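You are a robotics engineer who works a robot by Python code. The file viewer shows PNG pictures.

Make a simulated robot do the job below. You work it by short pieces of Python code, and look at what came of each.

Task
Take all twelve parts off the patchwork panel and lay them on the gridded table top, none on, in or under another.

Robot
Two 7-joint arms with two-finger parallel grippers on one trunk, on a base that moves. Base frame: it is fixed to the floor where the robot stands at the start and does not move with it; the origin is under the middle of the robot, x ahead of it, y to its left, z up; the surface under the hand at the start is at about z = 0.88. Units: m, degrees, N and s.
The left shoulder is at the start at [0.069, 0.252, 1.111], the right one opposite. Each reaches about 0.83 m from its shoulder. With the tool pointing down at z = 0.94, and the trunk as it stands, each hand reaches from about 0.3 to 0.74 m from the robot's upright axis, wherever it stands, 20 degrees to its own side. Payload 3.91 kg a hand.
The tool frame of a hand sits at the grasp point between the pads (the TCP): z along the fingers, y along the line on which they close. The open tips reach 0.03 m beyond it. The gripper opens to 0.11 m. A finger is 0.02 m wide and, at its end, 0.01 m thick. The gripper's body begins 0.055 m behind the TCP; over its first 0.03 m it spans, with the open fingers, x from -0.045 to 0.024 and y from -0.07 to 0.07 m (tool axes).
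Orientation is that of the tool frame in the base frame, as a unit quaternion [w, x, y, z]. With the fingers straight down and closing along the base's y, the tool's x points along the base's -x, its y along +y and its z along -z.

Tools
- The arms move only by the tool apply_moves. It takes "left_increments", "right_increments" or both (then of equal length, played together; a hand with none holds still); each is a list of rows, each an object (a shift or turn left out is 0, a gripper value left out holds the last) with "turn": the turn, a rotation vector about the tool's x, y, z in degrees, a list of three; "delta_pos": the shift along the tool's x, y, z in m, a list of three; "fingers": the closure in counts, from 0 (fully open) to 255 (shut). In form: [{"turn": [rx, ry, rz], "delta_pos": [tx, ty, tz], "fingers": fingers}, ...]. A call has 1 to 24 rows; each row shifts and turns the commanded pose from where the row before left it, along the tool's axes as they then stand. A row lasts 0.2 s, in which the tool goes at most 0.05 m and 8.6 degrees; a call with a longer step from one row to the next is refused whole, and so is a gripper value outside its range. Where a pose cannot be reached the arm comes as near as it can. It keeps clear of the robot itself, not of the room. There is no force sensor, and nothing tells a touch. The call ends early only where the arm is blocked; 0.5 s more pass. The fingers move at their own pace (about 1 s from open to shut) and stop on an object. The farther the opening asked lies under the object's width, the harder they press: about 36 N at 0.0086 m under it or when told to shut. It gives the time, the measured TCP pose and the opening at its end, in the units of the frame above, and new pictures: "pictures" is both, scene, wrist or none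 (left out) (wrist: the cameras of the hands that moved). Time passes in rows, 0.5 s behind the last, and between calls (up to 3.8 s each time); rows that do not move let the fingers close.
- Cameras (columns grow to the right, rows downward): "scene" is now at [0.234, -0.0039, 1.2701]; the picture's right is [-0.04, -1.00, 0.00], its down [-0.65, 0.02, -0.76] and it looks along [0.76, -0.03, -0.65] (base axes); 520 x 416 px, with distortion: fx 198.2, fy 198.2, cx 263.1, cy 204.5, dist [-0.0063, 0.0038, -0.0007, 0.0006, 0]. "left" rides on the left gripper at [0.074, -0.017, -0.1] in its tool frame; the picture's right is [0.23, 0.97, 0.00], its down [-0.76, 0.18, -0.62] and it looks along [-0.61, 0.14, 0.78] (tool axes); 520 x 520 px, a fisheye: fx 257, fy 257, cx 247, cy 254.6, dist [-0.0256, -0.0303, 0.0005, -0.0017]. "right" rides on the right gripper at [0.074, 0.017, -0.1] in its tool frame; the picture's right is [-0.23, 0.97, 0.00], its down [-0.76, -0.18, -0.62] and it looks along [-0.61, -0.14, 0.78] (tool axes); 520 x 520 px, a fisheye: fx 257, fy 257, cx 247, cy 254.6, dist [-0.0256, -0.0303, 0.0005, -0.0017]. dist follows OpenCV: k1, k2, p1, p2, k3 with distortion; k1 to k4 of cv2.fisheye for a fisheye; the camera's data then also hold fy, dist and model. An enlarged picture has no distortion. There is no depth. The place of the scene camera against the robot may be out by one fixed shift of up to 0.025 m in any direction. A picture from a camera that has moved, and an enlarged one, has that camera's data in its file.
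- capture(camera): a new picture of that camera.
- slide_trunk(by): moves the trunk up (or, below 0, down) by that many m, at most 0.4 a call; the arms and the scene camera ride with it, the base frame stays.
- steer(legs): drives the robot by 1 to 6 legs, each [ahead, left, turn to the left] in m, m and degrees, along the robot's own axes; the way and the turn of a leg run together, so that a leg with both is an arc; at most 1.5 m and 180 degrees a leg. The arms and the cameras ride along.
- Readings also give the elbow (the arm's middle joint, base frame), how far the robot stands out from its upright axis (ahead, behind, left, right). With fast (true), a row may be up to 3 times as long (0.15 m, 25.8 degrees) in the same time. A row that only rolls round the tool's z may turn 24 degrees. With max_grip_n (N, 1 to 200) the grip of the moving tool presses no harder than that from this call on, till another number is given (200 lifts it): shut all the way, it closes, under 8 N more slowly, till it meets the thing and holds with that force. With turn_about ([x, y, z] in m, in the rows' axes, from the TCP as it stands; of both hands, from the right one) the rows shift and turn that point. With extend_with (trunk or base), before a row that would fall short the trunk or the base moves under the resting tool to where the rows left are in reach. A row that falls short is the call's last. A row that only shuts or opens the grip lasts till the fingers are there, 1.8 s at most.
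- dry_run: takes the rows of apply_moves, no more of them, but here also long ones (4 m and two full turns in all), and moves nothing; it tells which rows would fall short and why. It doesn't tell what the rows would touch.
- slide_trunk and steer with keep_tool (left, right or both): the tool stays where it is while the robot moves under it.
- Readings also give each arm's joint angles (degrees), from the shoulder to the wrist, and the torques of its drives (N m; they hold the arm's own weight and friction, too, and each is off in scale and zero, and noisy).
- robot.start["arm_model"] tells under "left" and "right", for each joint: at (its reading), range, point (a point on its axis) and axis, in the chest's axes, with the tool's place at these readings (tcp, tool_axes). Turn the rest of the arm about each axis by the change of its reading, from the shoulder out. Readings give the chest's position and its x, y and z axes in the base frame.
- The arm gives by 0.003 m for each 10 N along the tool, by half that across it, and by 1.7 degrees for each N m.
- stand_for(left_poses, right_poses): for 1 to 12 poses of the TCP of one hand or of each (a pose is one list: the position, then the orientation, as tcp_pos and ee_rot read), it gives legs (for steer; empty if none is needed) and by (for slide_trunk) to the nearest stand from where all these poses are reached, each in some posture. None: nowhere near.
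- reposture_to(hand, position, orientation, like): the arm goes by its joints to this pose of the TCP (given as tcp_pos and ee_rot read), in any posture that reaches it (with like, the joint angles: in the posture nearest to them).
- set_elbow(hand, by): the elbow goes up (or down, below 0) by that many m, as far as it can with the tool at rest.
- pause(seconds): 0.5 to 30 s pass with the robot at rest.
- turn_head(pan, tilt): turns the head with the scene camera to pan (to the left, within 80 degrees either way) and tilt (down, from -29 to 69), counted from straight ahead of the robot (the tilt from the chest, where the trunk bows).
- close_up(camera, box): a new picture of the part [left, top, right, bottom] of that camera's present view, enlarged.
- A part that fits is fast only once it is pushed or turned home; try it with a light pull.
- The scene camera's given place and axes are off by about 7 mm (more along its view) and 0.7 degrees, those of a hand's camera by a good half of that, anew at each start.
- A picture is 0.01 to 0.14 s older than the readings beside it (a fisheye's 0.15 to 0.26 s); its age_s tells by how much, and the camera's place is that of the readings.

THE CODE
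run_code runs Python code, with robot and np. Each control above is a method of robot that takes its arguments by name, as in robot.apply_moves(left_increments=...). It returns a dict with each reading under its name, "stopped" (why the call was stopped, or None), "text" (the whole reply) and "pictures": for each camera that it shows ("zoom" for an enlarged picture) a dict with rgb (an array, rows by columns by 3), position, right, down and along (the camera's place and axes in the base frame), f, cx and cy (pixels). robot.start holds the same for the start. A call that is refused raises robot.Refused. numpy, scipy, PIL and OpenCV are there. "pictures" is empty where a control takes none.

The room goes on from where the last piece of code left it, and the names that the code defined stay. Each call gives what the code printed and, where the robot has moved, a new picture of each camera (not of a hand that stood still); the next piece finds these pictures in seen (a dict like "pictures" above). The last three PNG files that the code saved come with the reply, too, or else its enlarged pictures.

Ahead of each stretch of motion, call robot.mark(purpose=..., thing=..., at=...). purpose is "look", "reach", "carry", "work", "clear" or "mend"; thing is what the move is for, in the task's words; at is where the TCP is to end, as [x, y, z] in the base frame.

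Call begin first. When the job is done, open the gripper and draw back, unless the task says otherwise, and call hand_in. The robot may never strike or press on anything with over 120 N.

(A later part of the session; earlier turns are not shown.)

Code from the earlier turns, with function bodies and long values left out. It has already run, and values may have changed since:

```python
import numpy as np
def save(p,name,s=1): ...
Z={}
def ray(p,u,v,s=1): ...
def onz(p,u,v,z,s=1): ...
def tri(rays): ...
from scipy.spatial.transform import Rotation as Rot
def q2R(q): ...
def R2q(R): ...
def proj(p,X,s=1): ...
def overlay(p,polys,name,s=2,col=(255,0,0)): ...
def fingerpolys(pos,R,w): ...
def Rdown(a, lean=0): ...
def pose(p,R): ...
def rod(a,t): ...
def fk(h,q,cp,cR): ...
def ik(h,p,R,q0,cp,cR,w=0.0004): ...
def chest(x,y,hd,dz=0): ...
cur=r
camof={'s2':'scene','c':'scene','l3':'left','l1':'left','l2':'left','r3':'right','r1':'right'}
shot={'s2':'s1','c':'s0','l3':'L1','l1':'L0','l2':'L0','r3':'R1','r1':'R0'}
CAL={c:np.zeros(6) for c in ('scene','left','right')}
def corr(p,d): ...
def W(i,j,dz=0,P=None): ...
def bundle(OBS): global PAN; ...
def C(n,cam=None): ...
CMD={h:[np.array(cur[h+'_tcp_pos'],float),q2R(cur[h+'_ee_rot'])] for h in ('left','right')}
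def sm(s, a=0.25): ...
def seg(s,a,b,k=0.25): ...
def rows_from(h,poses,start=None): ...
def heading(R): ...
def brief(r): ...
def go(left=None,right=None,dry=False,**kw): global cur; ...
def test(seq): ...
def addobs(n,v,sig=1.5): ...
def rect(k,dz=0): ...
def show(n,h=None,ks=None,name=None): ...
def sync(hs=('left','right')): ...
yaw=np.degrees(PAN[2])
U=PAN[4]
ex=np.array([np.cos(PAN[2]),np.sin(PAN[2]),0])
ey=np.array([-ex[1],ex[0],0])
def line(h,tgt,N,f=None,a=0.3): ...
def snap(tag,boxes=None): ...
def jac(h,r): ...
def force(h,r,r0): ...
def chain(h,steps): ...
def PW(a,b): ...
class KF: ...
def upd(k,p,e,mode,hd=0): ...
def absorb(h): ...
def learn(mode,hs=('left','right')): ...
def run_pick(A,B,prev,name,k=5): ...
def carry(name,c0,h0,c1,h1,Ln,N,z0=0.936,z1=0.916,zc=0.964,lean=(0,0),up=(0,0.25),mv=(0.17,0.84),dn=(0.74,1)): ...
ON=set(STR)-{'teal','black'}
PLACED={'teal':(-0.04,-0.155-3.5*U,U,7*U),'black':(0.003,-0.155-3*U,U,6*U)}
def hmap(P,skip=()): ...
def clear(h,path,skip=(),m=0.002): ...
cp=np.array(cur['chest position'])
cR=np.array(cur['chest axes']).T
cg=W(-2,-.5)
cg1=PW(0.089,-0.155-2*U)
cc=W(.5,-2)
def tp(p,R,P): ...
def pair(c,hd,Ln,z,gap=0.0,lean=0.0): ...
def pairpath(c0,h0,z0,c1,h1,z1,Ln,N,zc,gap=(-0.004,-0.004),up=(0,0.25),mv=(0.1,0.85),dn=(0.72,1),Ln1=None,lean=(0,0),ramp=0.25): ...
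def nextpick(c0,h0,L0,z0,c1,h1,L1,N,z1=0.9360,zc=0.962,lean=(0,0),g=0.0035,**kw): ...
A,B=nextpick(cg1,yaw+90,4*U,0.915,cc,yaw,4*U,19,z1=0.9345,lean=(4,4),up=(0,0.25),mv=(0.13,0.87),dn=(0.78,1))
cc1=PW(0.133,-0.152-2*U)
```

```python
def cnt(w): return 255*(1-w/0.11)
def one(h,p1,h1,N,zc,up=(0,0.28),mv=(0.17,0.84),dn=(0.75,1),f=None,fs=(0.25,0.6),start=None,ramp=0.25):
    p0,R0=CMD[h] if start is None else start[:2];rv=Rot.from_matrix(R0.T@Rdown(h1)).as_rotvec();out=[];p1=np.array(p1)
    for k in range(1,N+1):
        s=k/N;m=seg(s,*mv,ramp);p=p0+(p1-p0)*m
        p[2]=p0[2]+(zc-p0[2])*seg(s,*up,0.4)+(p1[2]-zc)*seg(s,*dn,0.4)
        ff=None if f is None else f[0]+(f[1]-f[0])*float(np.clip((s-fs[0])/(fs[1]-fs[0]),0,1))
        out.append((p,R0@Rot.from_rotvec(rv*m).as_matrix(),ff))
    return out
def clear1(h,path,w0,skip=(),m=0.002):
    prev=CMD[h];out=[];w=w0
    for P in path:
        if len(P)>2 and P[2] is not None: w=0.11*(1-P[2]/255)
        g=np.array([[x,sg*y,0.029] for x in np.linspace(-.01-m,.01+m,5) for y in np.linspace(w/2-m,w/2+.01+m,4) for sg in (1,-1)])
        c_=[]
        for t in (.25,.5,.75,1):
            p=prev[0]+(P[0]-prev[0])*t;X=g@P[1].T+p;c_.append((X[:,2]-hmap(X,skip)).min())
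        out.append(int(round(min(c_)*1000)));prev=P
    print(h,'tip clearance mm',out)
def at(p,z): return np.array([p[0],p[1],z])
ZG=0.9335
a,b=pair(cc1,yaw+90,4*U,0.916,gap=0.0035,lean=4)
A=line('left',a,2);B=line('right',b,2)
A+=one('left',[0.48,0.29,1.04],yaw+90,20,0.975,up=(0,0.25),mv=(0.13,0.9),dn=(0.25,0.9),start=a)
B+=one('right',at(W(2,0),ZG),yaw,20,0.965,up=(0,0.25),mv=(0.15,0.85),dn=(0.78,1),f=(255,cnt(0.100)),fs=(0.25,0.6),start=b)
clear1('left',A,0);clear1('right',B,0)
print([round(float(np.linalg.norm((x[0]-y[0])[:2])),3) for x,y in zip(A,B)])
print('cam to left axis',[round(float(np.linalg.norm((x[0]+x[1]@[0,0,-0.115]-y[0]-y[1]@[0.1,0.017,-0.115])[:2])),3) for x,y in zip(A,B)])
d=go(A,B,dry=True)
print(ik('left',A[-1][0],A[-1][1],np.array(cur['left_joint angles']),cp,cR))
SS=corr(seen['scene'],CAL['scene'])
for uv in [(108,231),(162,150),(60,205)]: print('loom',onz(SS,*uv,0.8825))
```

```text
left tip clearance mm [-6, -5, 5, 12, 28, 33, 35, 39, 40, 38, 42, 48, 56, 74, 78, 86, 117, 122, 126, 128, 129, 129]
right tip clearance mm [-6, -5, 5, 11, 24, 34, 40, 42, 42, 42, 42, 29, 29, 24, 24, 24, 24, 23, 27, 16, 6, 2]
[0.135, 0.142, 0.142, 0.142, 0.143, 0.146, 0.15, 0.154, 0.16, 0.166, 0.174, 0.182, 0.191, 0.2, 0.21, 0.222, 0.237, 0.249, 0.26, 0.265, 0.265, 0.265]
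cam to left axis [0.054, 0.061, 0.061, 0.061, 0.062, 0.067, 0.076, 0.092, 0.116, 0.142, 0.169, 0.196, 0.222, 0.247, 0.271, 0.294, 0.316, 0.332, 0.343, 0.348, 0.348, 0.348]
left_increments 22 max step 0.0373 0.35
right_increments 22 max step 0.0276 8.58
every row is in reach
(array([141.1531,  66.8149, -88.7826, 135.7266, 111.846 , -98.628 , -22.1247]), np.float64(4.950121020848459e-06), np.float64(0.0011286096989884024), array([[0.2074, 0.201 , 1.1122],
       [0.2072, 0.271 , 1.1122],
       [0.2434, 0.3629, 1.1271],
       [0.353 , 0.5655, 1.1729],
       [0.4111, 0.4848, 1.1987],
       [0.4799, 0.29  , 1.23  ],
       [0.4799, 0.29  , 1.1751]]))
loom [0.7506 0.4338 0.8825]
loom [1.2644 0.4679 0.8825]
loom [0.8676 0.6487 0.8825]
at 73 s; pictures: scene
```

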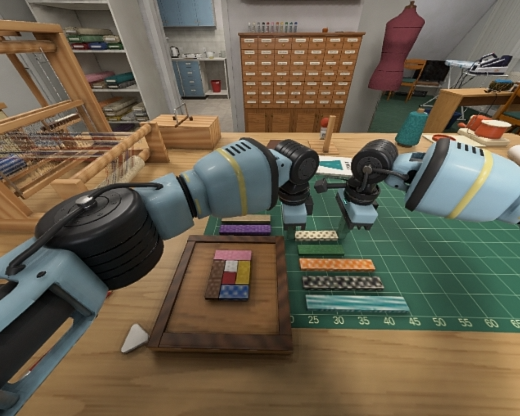

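```python
A=[(x[0],x[1],255*(1-np.clip((k-10)/8,0,1))) for k,x in enumerate(A)]
robot.mark(purpose='reach',thing='pink strip',at=[float(x) for x in B[-1][0]])
r=go(A,B,pictures='both');learn('free')
for h in CMD: absorb(h)
snap('17',dict(right=[110,100,390,340]))
show('r17','right',ks=ON)
```

```text
left_increments 22 max step 0.0373 0.35
right_increments 22 max step 0.0276 8.58
t 78.0 stopped None
left [0.4807 0.2902 1.0381] err mm [ 0.7  0.2 -1.9] rot err [ 0.1 -0.1 -0.1] w 0.1095 q [126.8, 65.9, -74.2, 136.0, 109.5, -103.4, -20.0] tau [10.83, -1.29, 5.83, -2.3, 0.02, -0.06, 0.02]
right [0.6392 0.0801 0.9332] err mm [-0.6  1.  -0.3] rot err [-0.1 -0.2  0.2] w 0.1004 q [122.8, 1.7, -94.5, 78.7, -85.1, 86.6, 79.2] tau [18.65, 1.51, 7.67, -0.74, -0.23, -0.09, -0.09]
left absorb [ 0.2  0.2 -1. ] [-0.02 -0.03 -0.03]
right absorb [-0.2  0.4 -0.1] [-0.01 -0.02  0.04]
at 78 s; pictures: scene, right, left, zr17.png, or17.png
```

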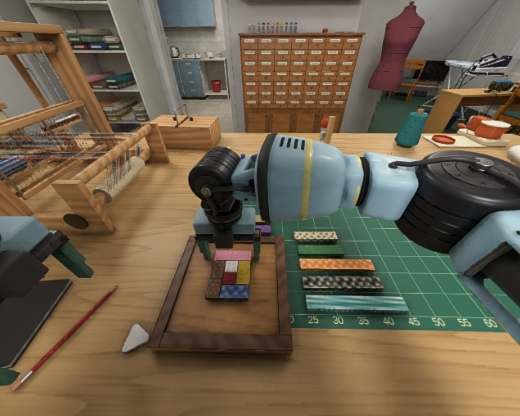

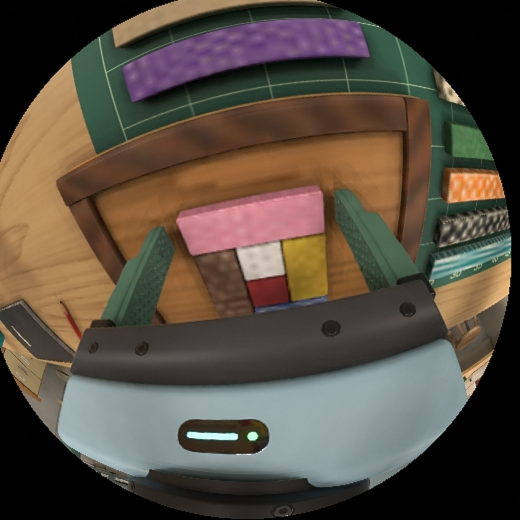

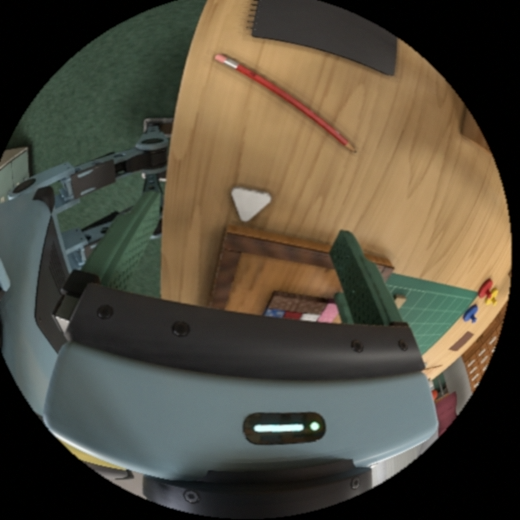

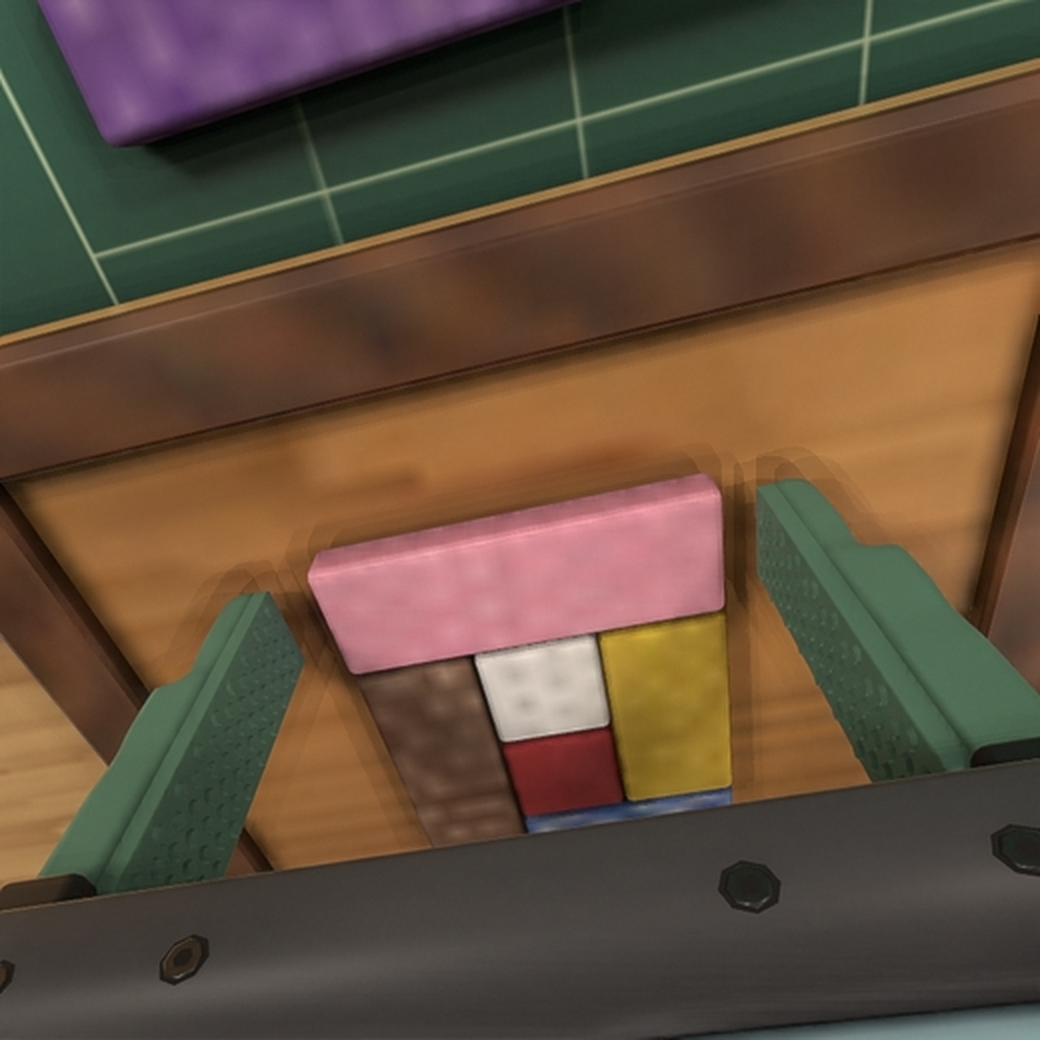

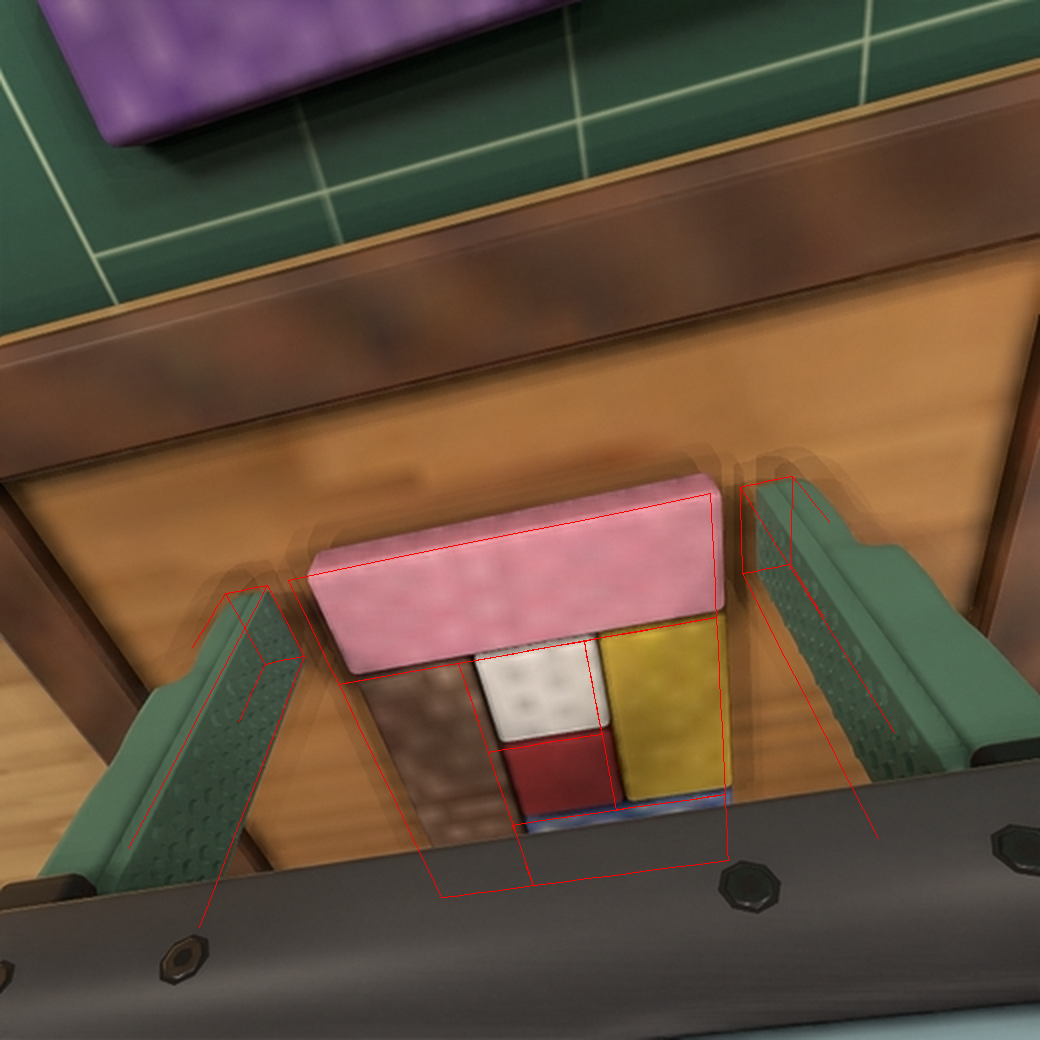

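```python
def grip_carry(name,Ln,ab,N,zp=0.9135,**kw):
    robot.mark(purpose='reach',thing=name+' strip',at=[float(x) for x in CMD['right'][0]])
    r=go(right=[(CMD['right'][0],CMD['right'][1],255)],max_grip_n=15)
    w=r['right_width'];print('width',w,'expected',Ln)
    assert abs(w-Ln)<0.005
    B=one('right',at(PW(*ab),zp),yaw,N,0.962,**kw)
    clear1('right',B,w,skip=(name,),m=0.0)
    d=go(right=B,dry=True);assert 'every row is in reach' in d['text']
    robot.mark(purpose='carry',thing=name+' strip',at=[float(x) for x in B[-1][0]])
    r=go(right=B,pictures='both')
    ON.discard(name);PLACED[name]=(ab[0],ab[1],U,Ln)
    return r
r=grip_carry('pink',3*U,(0.177,-0.152-1.5*U),16,up=(0,0.3),mv=(0.2,0.82),dn=(0.7,1))
```

```text
right_increments 1 max step 0.0 0.0
t 79.4 stopped None
left [0.4808 0.2901 1.0382] err mm [ 0.6 -0.1 -0.8] rot err [ 0.1 -0.1  0.1] w 0.1095 q [126.8, 65.8, -74.2, 135.9, 109.5, -103.4, -20.0] tau [10.53, -1.17, 5.73, -2.03, 0.02, -0.04, -0.03]
right [0.6391 0.0801 0.9333] err mm [-0.5  0.6 -0.1] rot err [-0.1 -0.2 -0.1] w 0.0827 q [122.8, 1.7, -94.5, 78.8, -85.1, 86.6, 79.6] tau [18.7, 1.57, 7.6, -0.74, -0.17, 0.01, -0.11]
width 0.0827 expected 0.0835457639004907
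right tip clearance mm [3, 7, 15, 24, 30, 31, 26, 26, 26, 40, 40, 48, 36, 20, 6, 2]
right_increments 16 max step 0.0308 0.01
every row is in reach
right_increments 16 max step 0.0308 0.01
t 83.1 stopped None
left [0.4807 0.2901 1.0383] err mm [ 0.5 -0.1 -0.7] rot err [ 0.1 -0.2  0. ] w 0.1095 q [126.8, 65.8, -74.2, 135.9, 109.5, -103.4, -20.0] tau [10.44, -1.22, 5.76, -1.94, 0.01, -0.03, -0.01]
right [ 0.7511 -0.1199  0.9139] err mm [-0.9  0.2  0.4] rot err [-0.1 -0.1  0. ] w 0.0826 q [119.7, 22.5, -94.4, 71.3, -87.9, 86.6, 51.5] tau [20.53, 1.26, 7.24, -0.72, -0.18, -0.11, -0.13]
at 83 s; pictures: scene, right
```

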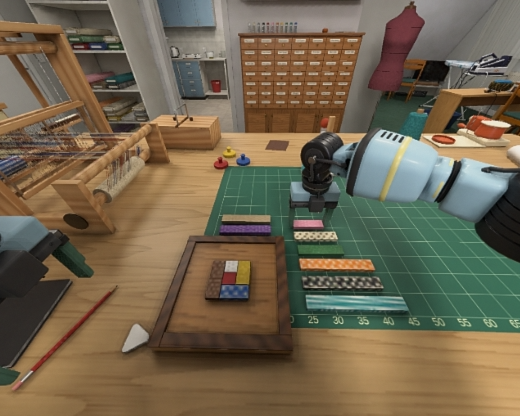

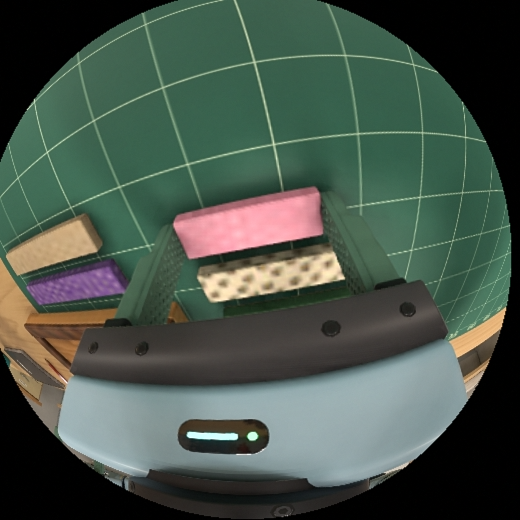

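```python
def release_reach(name,w_rel,c,hd,w_new,N,**kw):
    p0,R0=CMD['right']
    B=one('right',at(c,ZG),hd,N,0.963,f=(cnt(w_rel),cnt(w_new)),**kw)
    clear1('right',B,w_rel)
    d=go(right=B,dry=True);assert 'every row is in reach' in d['text']
    robot.mark(purpose='clear',thing=last+' strip',at=[float(x) for x in p0])
    r=go(right=[(p0,R0,cnt(w_rel))])
    assert r['right_width']>w_rel-0.004
    robot.mark(purpose='reach',thing=name+' strip',at=[float(x) for x in B[-1][0]])
    r=go(right=B,pictures='both');learn('free',('right',));absorb('right')
    return r
last='pink'
r=release_reach('brown',0.100,W(0,1),yaw+90,0.100,20,up=(0,0.25),mv=(0.14,0.85),dn=(0.78,1))
snap('18',dict(right=[110,100,390,340]))
```

```text
right tip clearance mm [3, 9, 23, 38, 38, 41, 27, 27, 32, 27, 22, 22, 22, 22, 22, 22, 26, 15, 6, 2]
right_increments 20 max step 0.0266 8.45
every row is in reach
right_increments 1 max step 0.0 0.0
t 83.6 stopped None
left [0.4808 0.2901 1.0382] err mm [ 0.6 -0.1 -0.8] rot err [ 0.1 -0.1  0.1] w 0.1095 q [126.8, 65.8, -74.2, 135.9, 109.5, -103.4, -20.0] tau [10.42, -1.09, 5.65, -2.1, 0.0, -0.02, -0.02]
right [ 0.7512 -0.12    0.9137] err mm [-0.8  0.1  0.2] rot err [-0.1 -0.1  0. ] w 0.0995 q [119.7, 22.5, -94.4, 71.3, -87.9, 86.6, 51.5] tau [20.8, 0.95, 7.31, -0.58, -0.14, -0.02, -0.08]
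right_increments 20 max step 0.0266 8.45
t 87.9 stopped None
left [0.4808 0.2902 1.0382] err mm [ 0.6  0.  -0.8] rot err [ 0.1 -0.1  0.1] w 0.1095 q [128.1, 66.0, -75.5, 135.9, 109.7, -103.0, -20.2] tau [10.52, -0.98, 5.84, -2.07, 0.0, -0.04, 0.0]
right [0.5846 0.1097 0.9332] err mm [-0.9  0.2 -0.3] rot err [-0.2 -0.2  0.1] w 0.0995 q [121.2, -1.1, -91.8, 86.0, -87.4, 88.5, -0.3] tau [17.53, 0.98, 7.87, -0.6, -0.2, -0.09, -0.12]
right absorb [-0.2  0.  -0.1] [-0.02 -0.01  0.02]
at 88 s; pictures: scene, right, zr18.png
```

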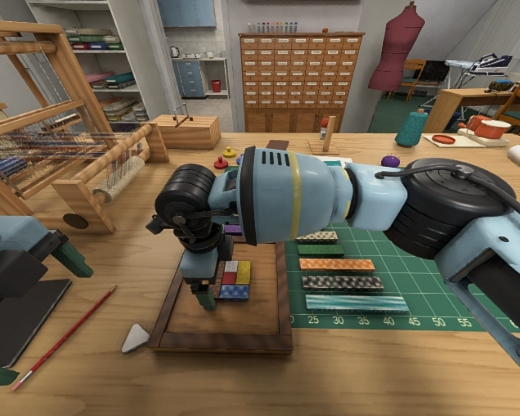

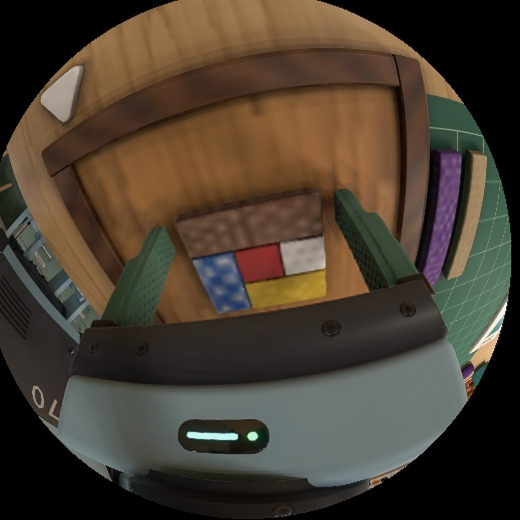

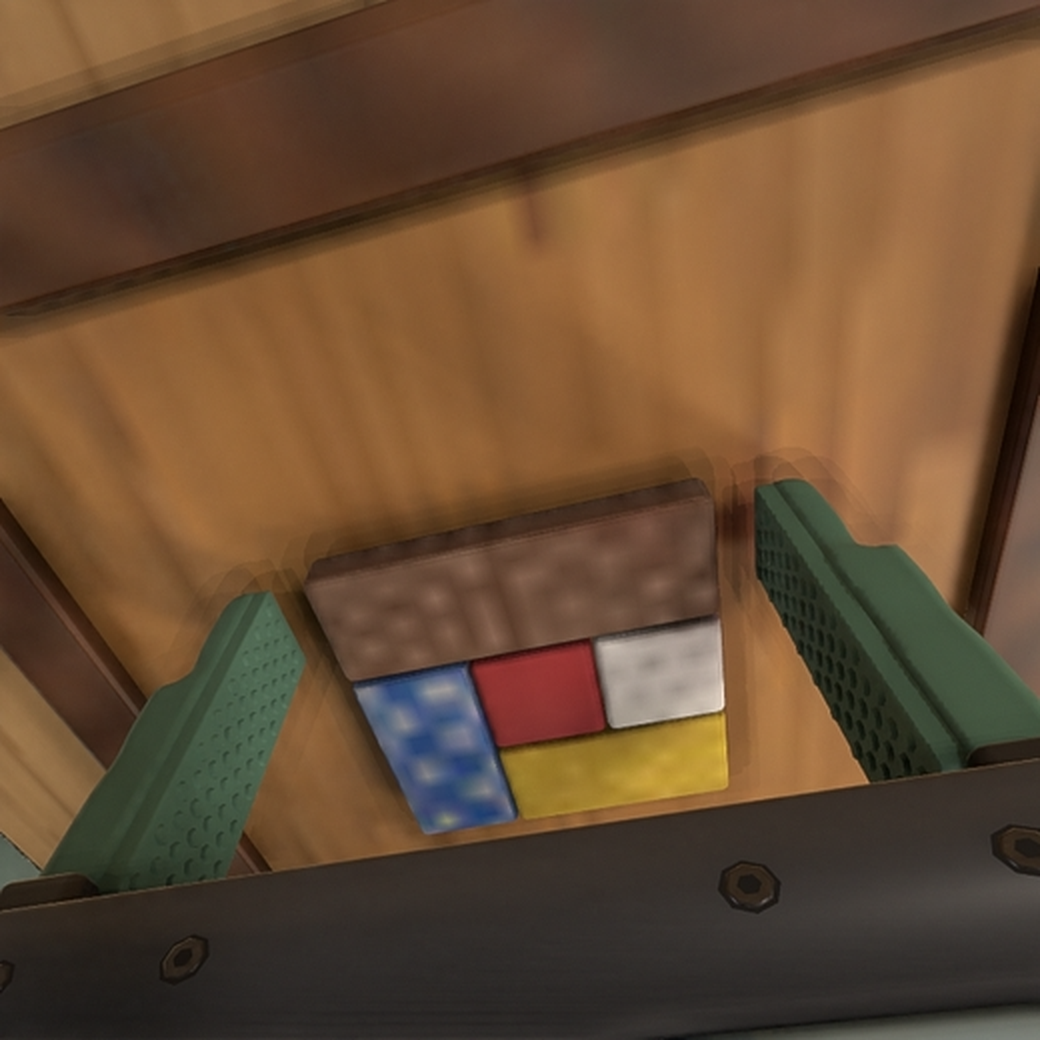

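```python
r=grip_carry('brown',3*U,(0.221,-0.152-1.5*U),21,up=(0,0.24),mv=(0.16,0.84),dn=(0.76,1))
```

```text
right_increments 1 max step 0.0 0.0
t 89.3 stopped None
left [0.4808 0.2901 1.0382] err mm [ 0.6 -0.1 -0.8] rot err [ 0.1 -0.1  0.1] w 0.1095 q [128.1, 66.0, -75.5, 135.9, 109.7, -103.0, -20.2] tau [10.42, -1.65, 5.68, -2.03, 0.0, -0.04, -0.01]
right [0.5846 0.1097 0.9332] err mm [-0.6  0.1 -0.2] rot err [-0.1 -0.2  0. ] w 0.0828 q [121.2, -1.1, -91.8, 86.0, -87.4, 88.5, -0.3] tau [17.55, 1.25, 7.92, -0.5, -0.12, -0.04, -0.1]
width 0.0828 expected 0.0835457639004907
right tip clearance mm [3, 6, 14, 23, 21, 21, 21, 21, 21, 21, 26, 26, 26, 40, 40, 50, 46, 34, 18, 6, 2]
right_increments 21 max step 0.0292 8.4
every row is in reach
right_increments 21 max step 0.0292 8.4
t 93.9 stopped None
left [0.4808 0.2902 1.0382] err mm [ 0.6  0.  -0.8] rot err [ 0.1 -0.1  0.1] w 0.1095 q [127.8, 66.0, -75.6, 136.0, 109.4, -102.8, -20.2] tau [10.51, -1.25, 5.9, -2.17, -0.01, -0.04, -0.03]
right [ 0.795  -0.1204  0.9144] err mm [-0.9  1.7  0.9] rot err [-0.2  0.1  0.1] w 0.0828 q [118.9, 14.9, -94.2, 53.4, -87.3, 87.2, 41.1] tau [22.19, 1.51, 6.12, -0.38, -0.22, -0.09, -0.06]
at 94 s; pictures: scene, right
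```

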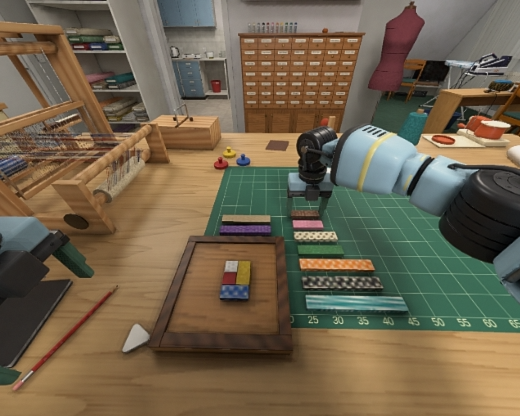

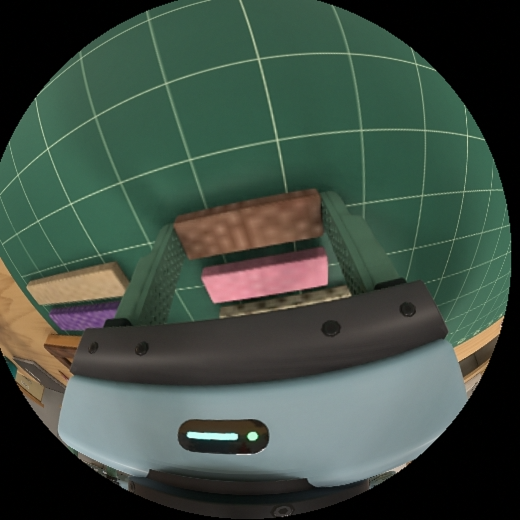

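```python
last='brown'
r=release_reach('blue',0.098,W(-1,-.5)-ex*0.0005,yaw,0.074,16,up=(0,0.3),mv=(0.17,0.82),dn=(0.74,1),fs=(0.3,0.65))
```

```text
right tip clearance mm [3, 10, 24, 35, 39, 41, 27, 27, 27, 22, 22, 22, 27, 16, 6, 2]
right_increments 16 max step 0.0394 0.0
every row is in reach
right_increments 1 max step 0.0 0.0
t 94.5 stopped None
left [0.4808 0.2901 1.0382] err mm [ 0.6 -0.1 -0.8] rot err [ 0.1 -0.1  0.1] w 0.1095 q [127.8, 66.0, -75.6, 136.0, 109.4, -102.8, -20.2] tau [10.33, -1.32, 5.67, -2.07, 0.01, -0.05, -0.01]
right [ 0.795  -0.1205  0.9145] err mm [-0.9  1.6  1. ] rot err [-0.2  0.1  0.1] w 0.0979 q [118.9, 14.9, -94.2, 53.4, -87.3, 87.2, 41.1] tau [21.93, 1.25, 6.09, -0.59, -0.15, 0.0, -0.09]
right_increments 16 max step 0.0394 0.0
t 98.2 stopped None
left [0.4809 0.2903 1.0385] err mm [ 0.7  0.1 -0.5] rot err [ 0.1 -0.2  0. ] w 0.1095 q [128.3, 65.9, -75.3, 135.8, 109.9, -103.2, -20.2] tau [10.51, -1.04, 5.71, -2.07, 0.01, -0.02, -0.02]
right [0.555  0.0693 0.9342] err mm [-0.2  0.2  0.7] rot err [-0.  -0.2 -0.1] w 0.0738 q [124.0, 6.4, -93.9, 99.6, -85.5, 85.9, 95.7] tau [16.6, 0.91, 7.85, -0.79, -0.21, -0.1, -0.13]
right absorb [-0.   0.   0.2] [-0.   -0.02 -0.01]
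at 98 s; pictures: scene, right
```

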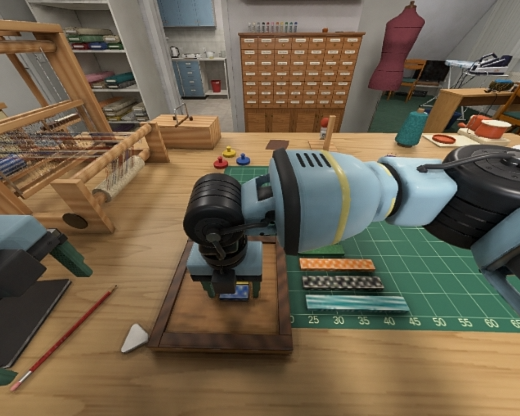

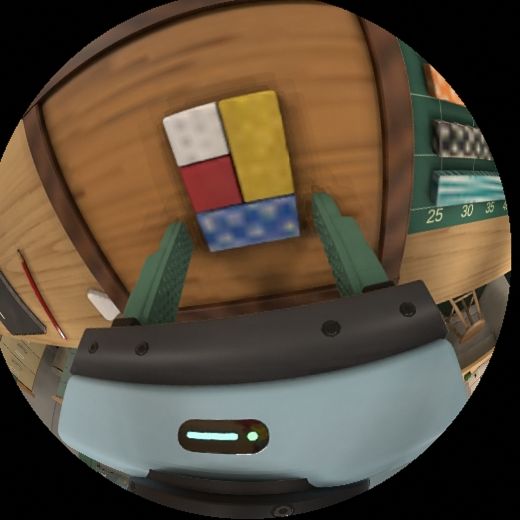

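```python
r=grip_carry('blue',2*U,(0.091,-0.33),17,up=(0,0.29),mv=(0.19,0.83),dn=(0.74,1))
```

```text
right_increments 1 max step 0.0 0.0
t 99.5 stopped None
left [0.4809 0.2903 1.0384] err mm [ 0.7  0.1 -0.6] rot err [ 0.1 -0.1  0.1] w 0.1095 q [128.3, 65.9, -75.3, 135.8, 109.9, -103.2, -20.2] tau [10.51, -1.45, 5.72, -2.08, 0.0, -0.03, -0.01]
right [0.555  0.0695 0.934 ] err mm [-0.2  0.4  0.3] rot err [-0.  -0.2 -0.1] w 0.0549 q [123.9, 6.3, -93.9, 99.5, -85.5, 85.9, 95.7] tau [16.86, 1.38, 7.93, -0.64, -0.13, 0.0, -0.1]
width 0.0549 expected 0.05569717593366047
right tip clearance mm [3, 7, 15, 24, 20, 21, 21, 26, 26, 40, 40, 40, 50, 40, 22, 7, 2]
right_increments 17 max step 0.0414 0.0
every row is in reach
right_increments 17 max step 0.0414 0.0
t 103.2 stopped None
left [0.4808 0.2904 1.0385] err mm [ 0.6  0.2 -0.5] rot err [ 0.1 -0.2  0. ] w 0.1095 q [127.9, 66.0, -75.6, 135.9, 109.5, -102.9, -20.3] tau [10.46, -1.82, 5.6, -2.04, -0.01, -0.01, -0.02]
right [ 0.6588 -0.2528  0.9129] err mm [-1.  -0.6 -0.6] rot err [-0.1 -0.2 -0.1] w 0.0548 q [120.7, 50.7, -95.4, 101.5, -89.6, 86.0, 53.6] tau [15.22, 0.48, 7.26, -0.17, -0.18, -0.16, -0.06]
at 103 s; pictures: scene, right
```

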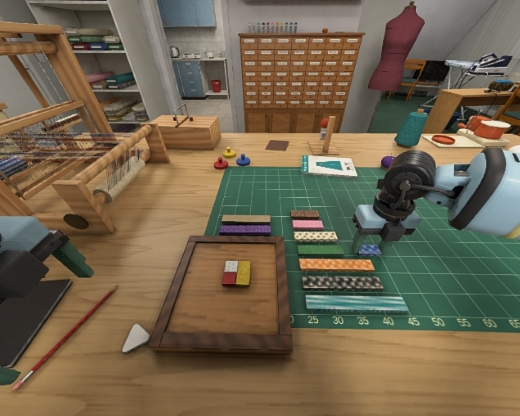

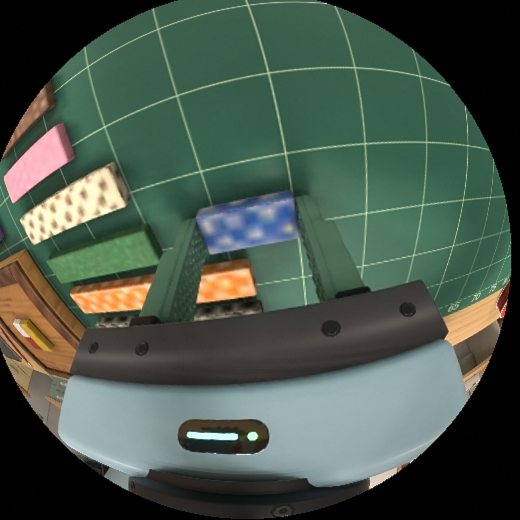

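```python
last='blue'
r=release_reach('yellow',0.072,W(.5,-1)-ey*0.0007,yaw+90,0.072,20,up=(0,0.25),mv=(0.14,0.85),dn=(0.78,1))
```

```text
right tip clearance mm [3, 9, 23, 38, 38, 41, 41, 41, 41, 41, 27, 27, 27, 27, 22, 31, 26, 15, 6, 2]
right_increments 20 max step 0.0292 8.45
every row is in reach
right_increments 1 max step 0.0 0.0
t 103.8 stopped None
left [0.4809 0.2903 1.0384] err mm [ 0.7  0.1 -0.6] rot err [ 0.1 -0.1  0.1] w 0.1095 q [127.9, 66.0, -75.6, 135.9, 109.5, -102.9, -20.3] tau [10.52, -1.54, 5.77, -2.07, 0.04, -0.02, -0.01]
right [ 0.6592 -0.2528  0.9114] err mm [-0.6 -0.6 -2.1] rot err [-0.1  0.2 -0.1] w 0.0718 q [120.6, 50.5, -95.5, 101.1, -89.3, 86.2, 53.4] tau [16.28, 0.14, 8.1, -0.53, -0.1, -0.02, -0.12]
right_increments 20 max step 0.0292 8.45
t 108.1 stopped None
left [0.4809 0.2903 1.0384] err mm [ 0.7  0.1 -0.6] rot err [ 0.1 -0.1  0.1] w 0.1095 q [128.3, 65.9, -75.3, 135.8, 109.9, -103.2, -20.2] tau [10.42, -1.25, 5.76, -2.1, 0.02, -0.02, -0.02]
right [0.596  0.0535 0.9343] err mm [-0.7  1.   0.8] rot err [ 0.2  0.2 -0. ] w 0.0718 q [121.6, 8.3, -91.9, 93.6, -87.1, 88.3, -2.0] tau [18.03, 1.81, 8.07, -0.34, -0.22, -0.12, -0.06]
right absorb [-0.1  0.2  0.2] [0.01 0.01 0.  ]
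at 108 s; pictures: scene, right
```

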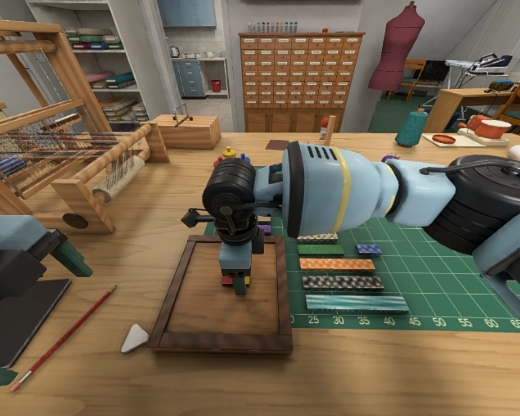

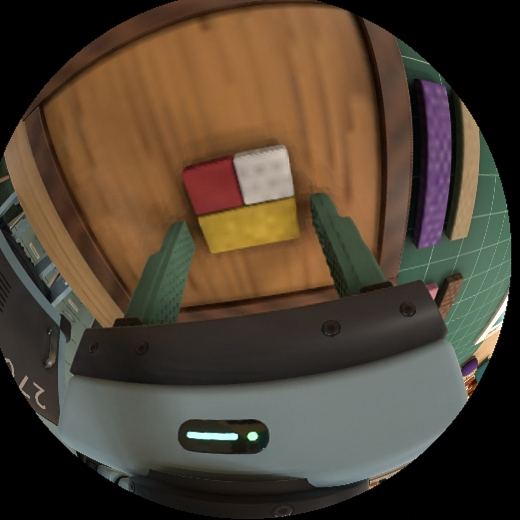

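```python
r=grip_carry('yellow',2*U,(0.135,-0.33),21,zp=0.914,up=(0,0.24),mv=(0.16,0.84),dn=(0.76,1))
```

```text
right_increments 1 max step 0.0 0.0
t 109.5 stopped None
left [0.4809 0.2903 1.0384] err mm [ 0.7  0.1 -0.6] rot err [ 0.1 -0.1  0.1] w 0.1095 q [128.3, 65.9, -75.3, 135.8, 109.9, -103.2, -20.2] tau [10.41, -1.61, 5.65, -2.05, 0.0, -0.02, 0.0]
right [0.5957 0.0531 0.9337] err mm [-0.9  0.4  0. ] rot err [ 0.2  0.1 -0. ] w 0.055 q [121.6, 8.5, -91.9, 93.7, -87.1, 88.3, -2.0] tau [17.74, 1.29, 8.07, -0.62, -0.13, -0.03, -0.1]
width 0.055 expected 0.05569717593366047
right tip clearance mm [3, 7, 14, 23, 29, 31, 26, 26, 26, 26, 40, 40, 40, 40, 40, 50, 46, 34, 18, 6, 3]
right_increments 21 max step 0.0304 8.4
every row is in reach
right_increments 21 max step 0.0304 8.4
t 114.0 stopped None
left [0.4809 0.2904 1.0385] err mm [ 0.7  0.2 -0.5] rot err [ 0.1 -0.2  0. ] w 0.1095 q [127.8, 66.0, -75.6, 135.9, 109.4, -102.9, -20.3] tau [10.37, -1.63, 5.77, -2.08, -0.01, -0.02, -0.01]
right [ 0.7039 -0.2534  0.9139] err mm [ 0.2  0.8 -0.1] rot err [-0.  -0.1  0.1] w 0.0549 q [120.1, 45.2, -94.8, 89.5, -88.9, 86.4, 46.9] tau [16.85, 1.61, 7.73, -0.45, -0.23, 0.01, -0.13]
at 114 s; pictures: scene, right
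```

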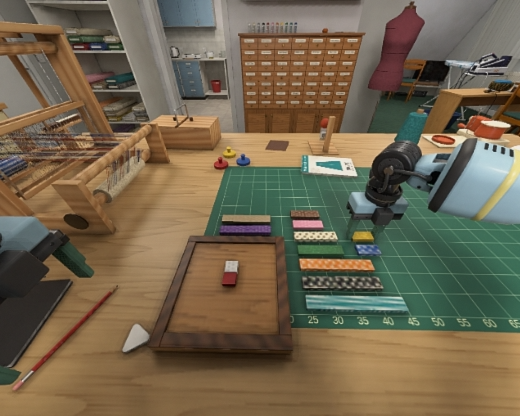

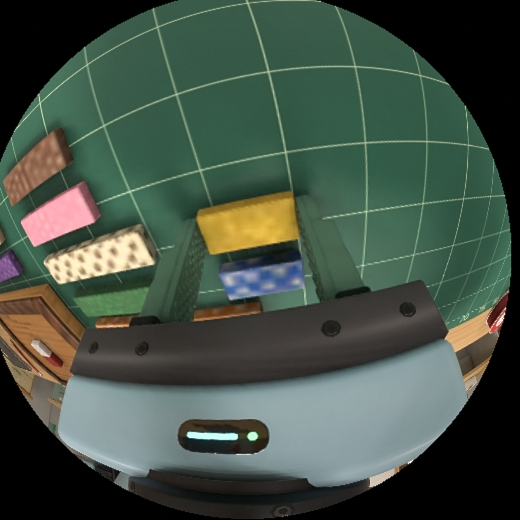

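```python
last='yellow'
r=release_reach('white',0.072,W(1,0)+ex*0.0015,yaw,0.048,17,up=(0,0.29),mv=(0.17,0.83),dn=(0.75,1),fs=(0.3,0.65))
snap('19',dict(right=[165,150,325,310]))
```

```text
right tip clearance mm [4, 10, 23, 34, 38, 41, 41, 41, 27, 27, 27, 22, 22, 27, 16, 6, 2]
right_increments 17 max step 0.0412 0.0
every row is in reach
right_increments 1 max step 0.0 0.0
t 114.6 stopped None
left [0.4809 0.2903 1.0384] err mm [ 0.7  0.1 -0.6] rot err [ 0.1 -0.1  0.1] w 0.1095 q [127.8, 66.0, -75.6, 135.9, 109.4, -102.9, -20.3] tau [10.43, -1.25, 5.68, -2.09, 0.01, -0.03, -0.02]
right [ 0.7037 -0.2537  0.9137] err mm [-0.   0.5 -0.3] rot err [-0.  -0.1  0.1] w 0.0717 q [120.1, 45.3, -94.8, 89.6, -88.9, 86.3, 46.9] tau [18.02, 0.43, 7.87, -0.48, -0.18, 0.03, -0.08]
right_increments 17 max step 0.0412 0.0
t 118.4 stopped None
left [0.4799 0.2895 1.0395] err mm [-0.3 -0.7  0.5] rot err [ 0.1 -0.2  0. ] w 0.1095 q [128.2, 66.0, -75.4, 135.9, 109.7, -103.1, -20.2] tau [10.23, -1.73, 5.69, -2.15, -0.04, 0.0, -0.04]
right [0.6139 0.0811 0.9349] err mm [0.4 0.8 1.4] rot err [-0.1  0.   0.1] w 0.0486 q [123.2, 2.9, -94.4, 84.8, -84.9, 86.4, 84.2] tau [18.05, 1.73, 7.8, -0.64, -0.19, -0.06, -0.08]
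right absorb [0.1 0.1 0.3] [-0.01 -0.    0.01]
at 118 s; pictures: scene, right, zr19.png
```

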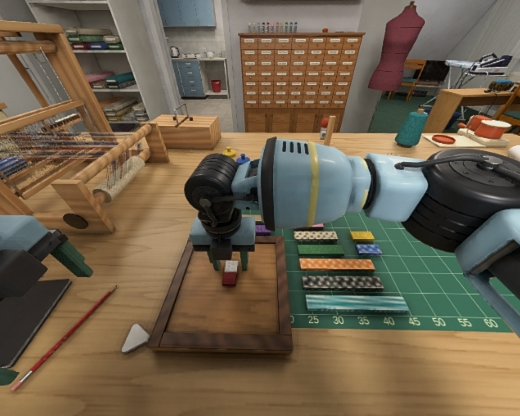

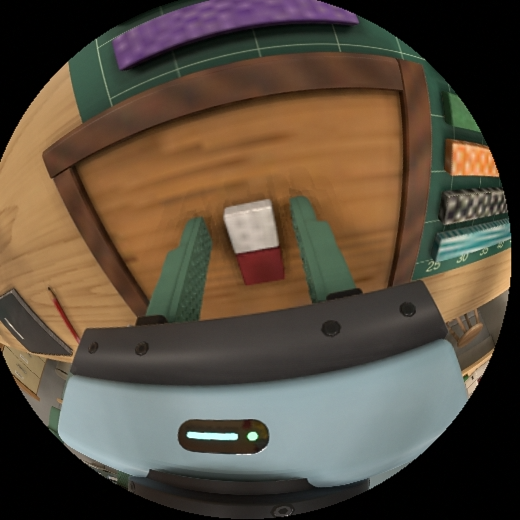

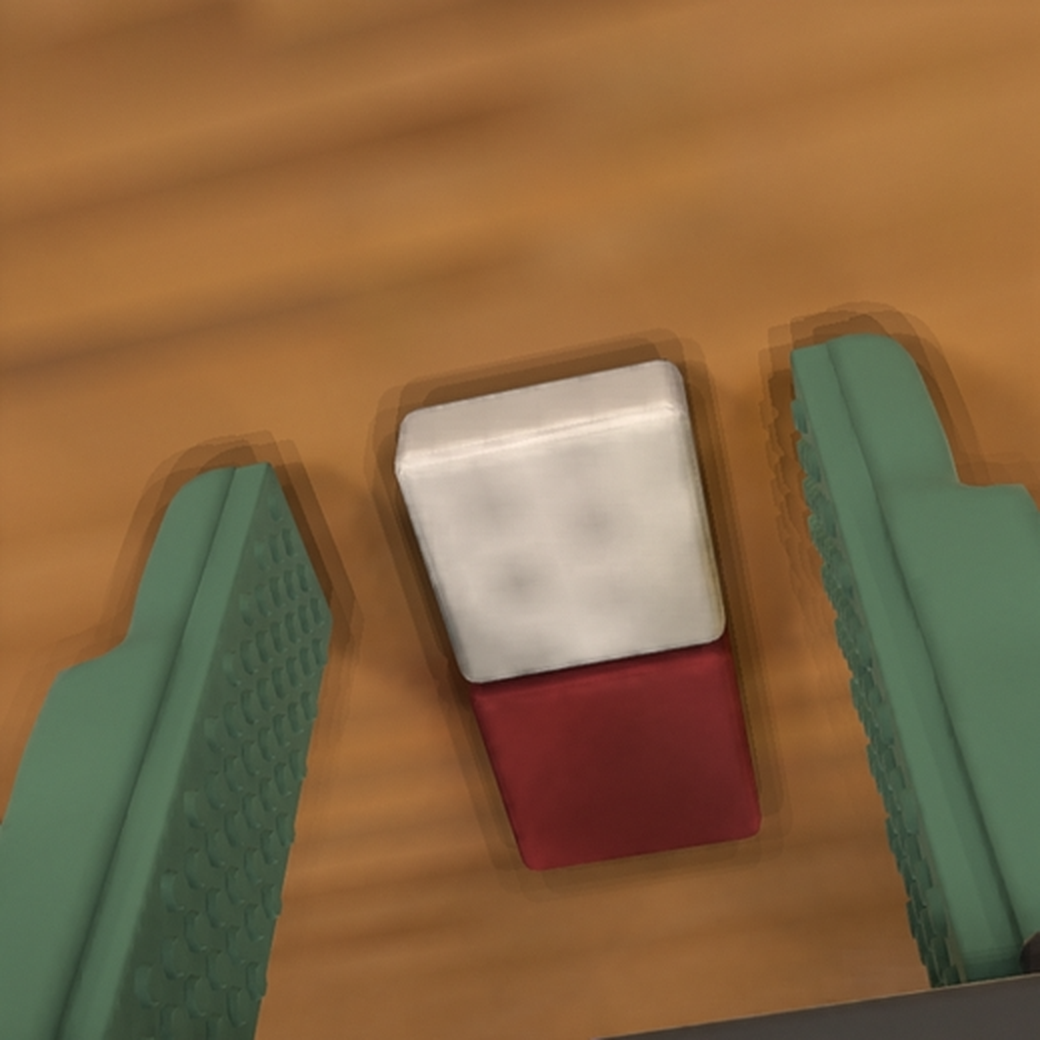

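```python
r=grip_carry('white',U,(0.181,-0.29),16,zp=0.914,up=(0,0.3),mv=(0.2,0.82),dn=(0.72,1))
```

```text
right_increments 1 max step 0.0 0.0
t 120.1 stopped None
left [0.4799 0.2894 1.0392] err mm [-0.3 -0.8  0.2] rot err [ 0.1 -0.1  0.1] w 0.1095 q [128.1, 66.0, -75.4, 135.9, 109.7, -103.1, -20.2] tau [10.4, -1.3, 5.67, -1.99, 0.01, -0.06, 0.0]
right [0.6138 0.0806 0.9349] err mm [0.3 0.1 1.1] rot err [-0.1  0.   0.1] w 0.0267 q [123.2, 3.0, -94.4, 84.9, -85.0, 86.3, 84.3] tau [18.12, 1.19, 7.88, -0.99, -0.16, 0.04, -0.08]
width 0.0267 expected 0.027848587966830235
right tip clearance mm [3, 7, 15, 24, 30, 31, 26, 26, 40, 40, 40, 49, 40, 22, 7, 3]
right_increments 16 max step 0.044 0.0
every row is in reach
right_increments 16 max step 0.044 0.0
t 123.8 stopped None
left [0.4799 0.2894 1.0393] err mm [-0.3 -0.8  0.3] rot err [ 0.1 -0.2  0. ] w 0.1095 q [128.2, 65.9, -75.4, 135.8, 109.8, -103.1, -20.2] tau [10.28, -1.55, 5.82, -1.99, -0.02, -0.03, -0.03]
right [ 0.7501 -0.2163  0.9152] err mm [-1.4  0.1  1.2] rot err [-0.1  0.   0.1] w 0.0267 q [120.2, 34.2, -94.9, 75.1, -87.7, 86.6, 43.4] tau [19.86, 1.1, 7.47, -0.42, -0.19, -0.14, -0.08]
at 124 s; pictures: scene, right
```

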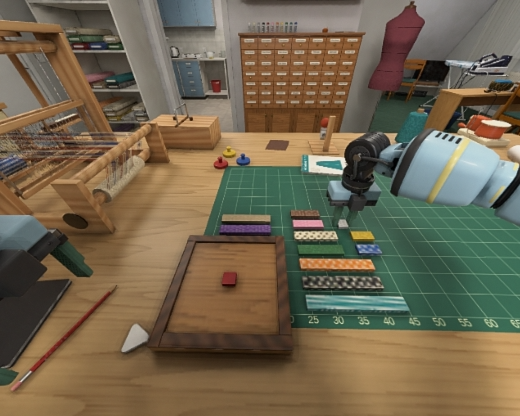

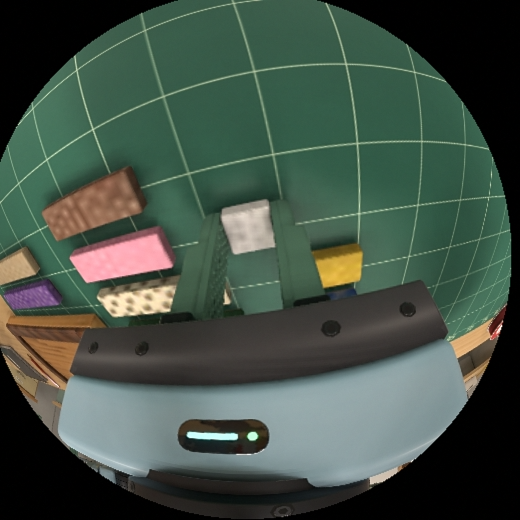

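```python
p0,R0=CMD['right']
B=one('right',[0.58,-0.40,1.06],yaw,11,0.975,up=(0,0.4),mv=(0.22,1),dn=(0.3,1),f=(cnt(0.046),0),fs=(0.3,0.8))
clear1('right',B,0.046)
d=go(right=B,dry=True);assert 'every row is in reach' in d['text']
robot.mark(purpose='clear',thing='white strip',at=[float(x) for x in B[-1][0]])
r=go(right=[(p0,R0,cnt(0.046))]+B,pictures='both')
for n,b in dict(e1=[115,195,305,360],e2=[275,195,430,325]).items():
    Z[n]=robot.close_up(camera='scene',box=b)['pictures']['zoom'];camof[n]='scene';shot[n]=n
    save(Z[n],f'z{n}.png',2)
overlay(C('e1'),[W([-.5,-.5,.5,.5,-.5],[-.5,.5,.5,-.5,-.5]),np.array([at(PW(a,b),0.907) for a,b in [(-.118,-.118),(-.118,.118),(.118,.118),(.118,-.118),(-.118,-.118)]])],'oe1.png')
```

```text
right tip clearance mm [4, 14, 34, 50, 55, 65, 79, 97, 125, 139, 146]
right_increments 11 max step 0.0432 0.0
every row is in reach
right_increments 12 max step 0.0432 0.0
t 126.8 stopped None
left [0.4799 0.2894 1.0392] err mm [-0.3 -0.8  0.2] rot err [ 0.1 -0.1  0.1] w 0.1095 q [127.5, 66.1, -75.8, 136.0, 109.1, -102.7, -20.3] tau [10.62, -1.73, 5.85, -1.94, -0.02, -0.07, 0.01]
right [ 0.5805 -0.4004  1.0596] err mm [ 0.5 -0.4 -0.4] rot err [-0.  -0.   0.1] w 0.1101 q [134.4, 73.7, -86.4, 106.9, -79.8, 106.9, 37.4] tau [11.33, -3.8, 7.41, -0.65, -0.09, 0.09, -0.05]
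at 127 s; pictures: scene, right, ze1.png, ze2.png, oe1.png
```

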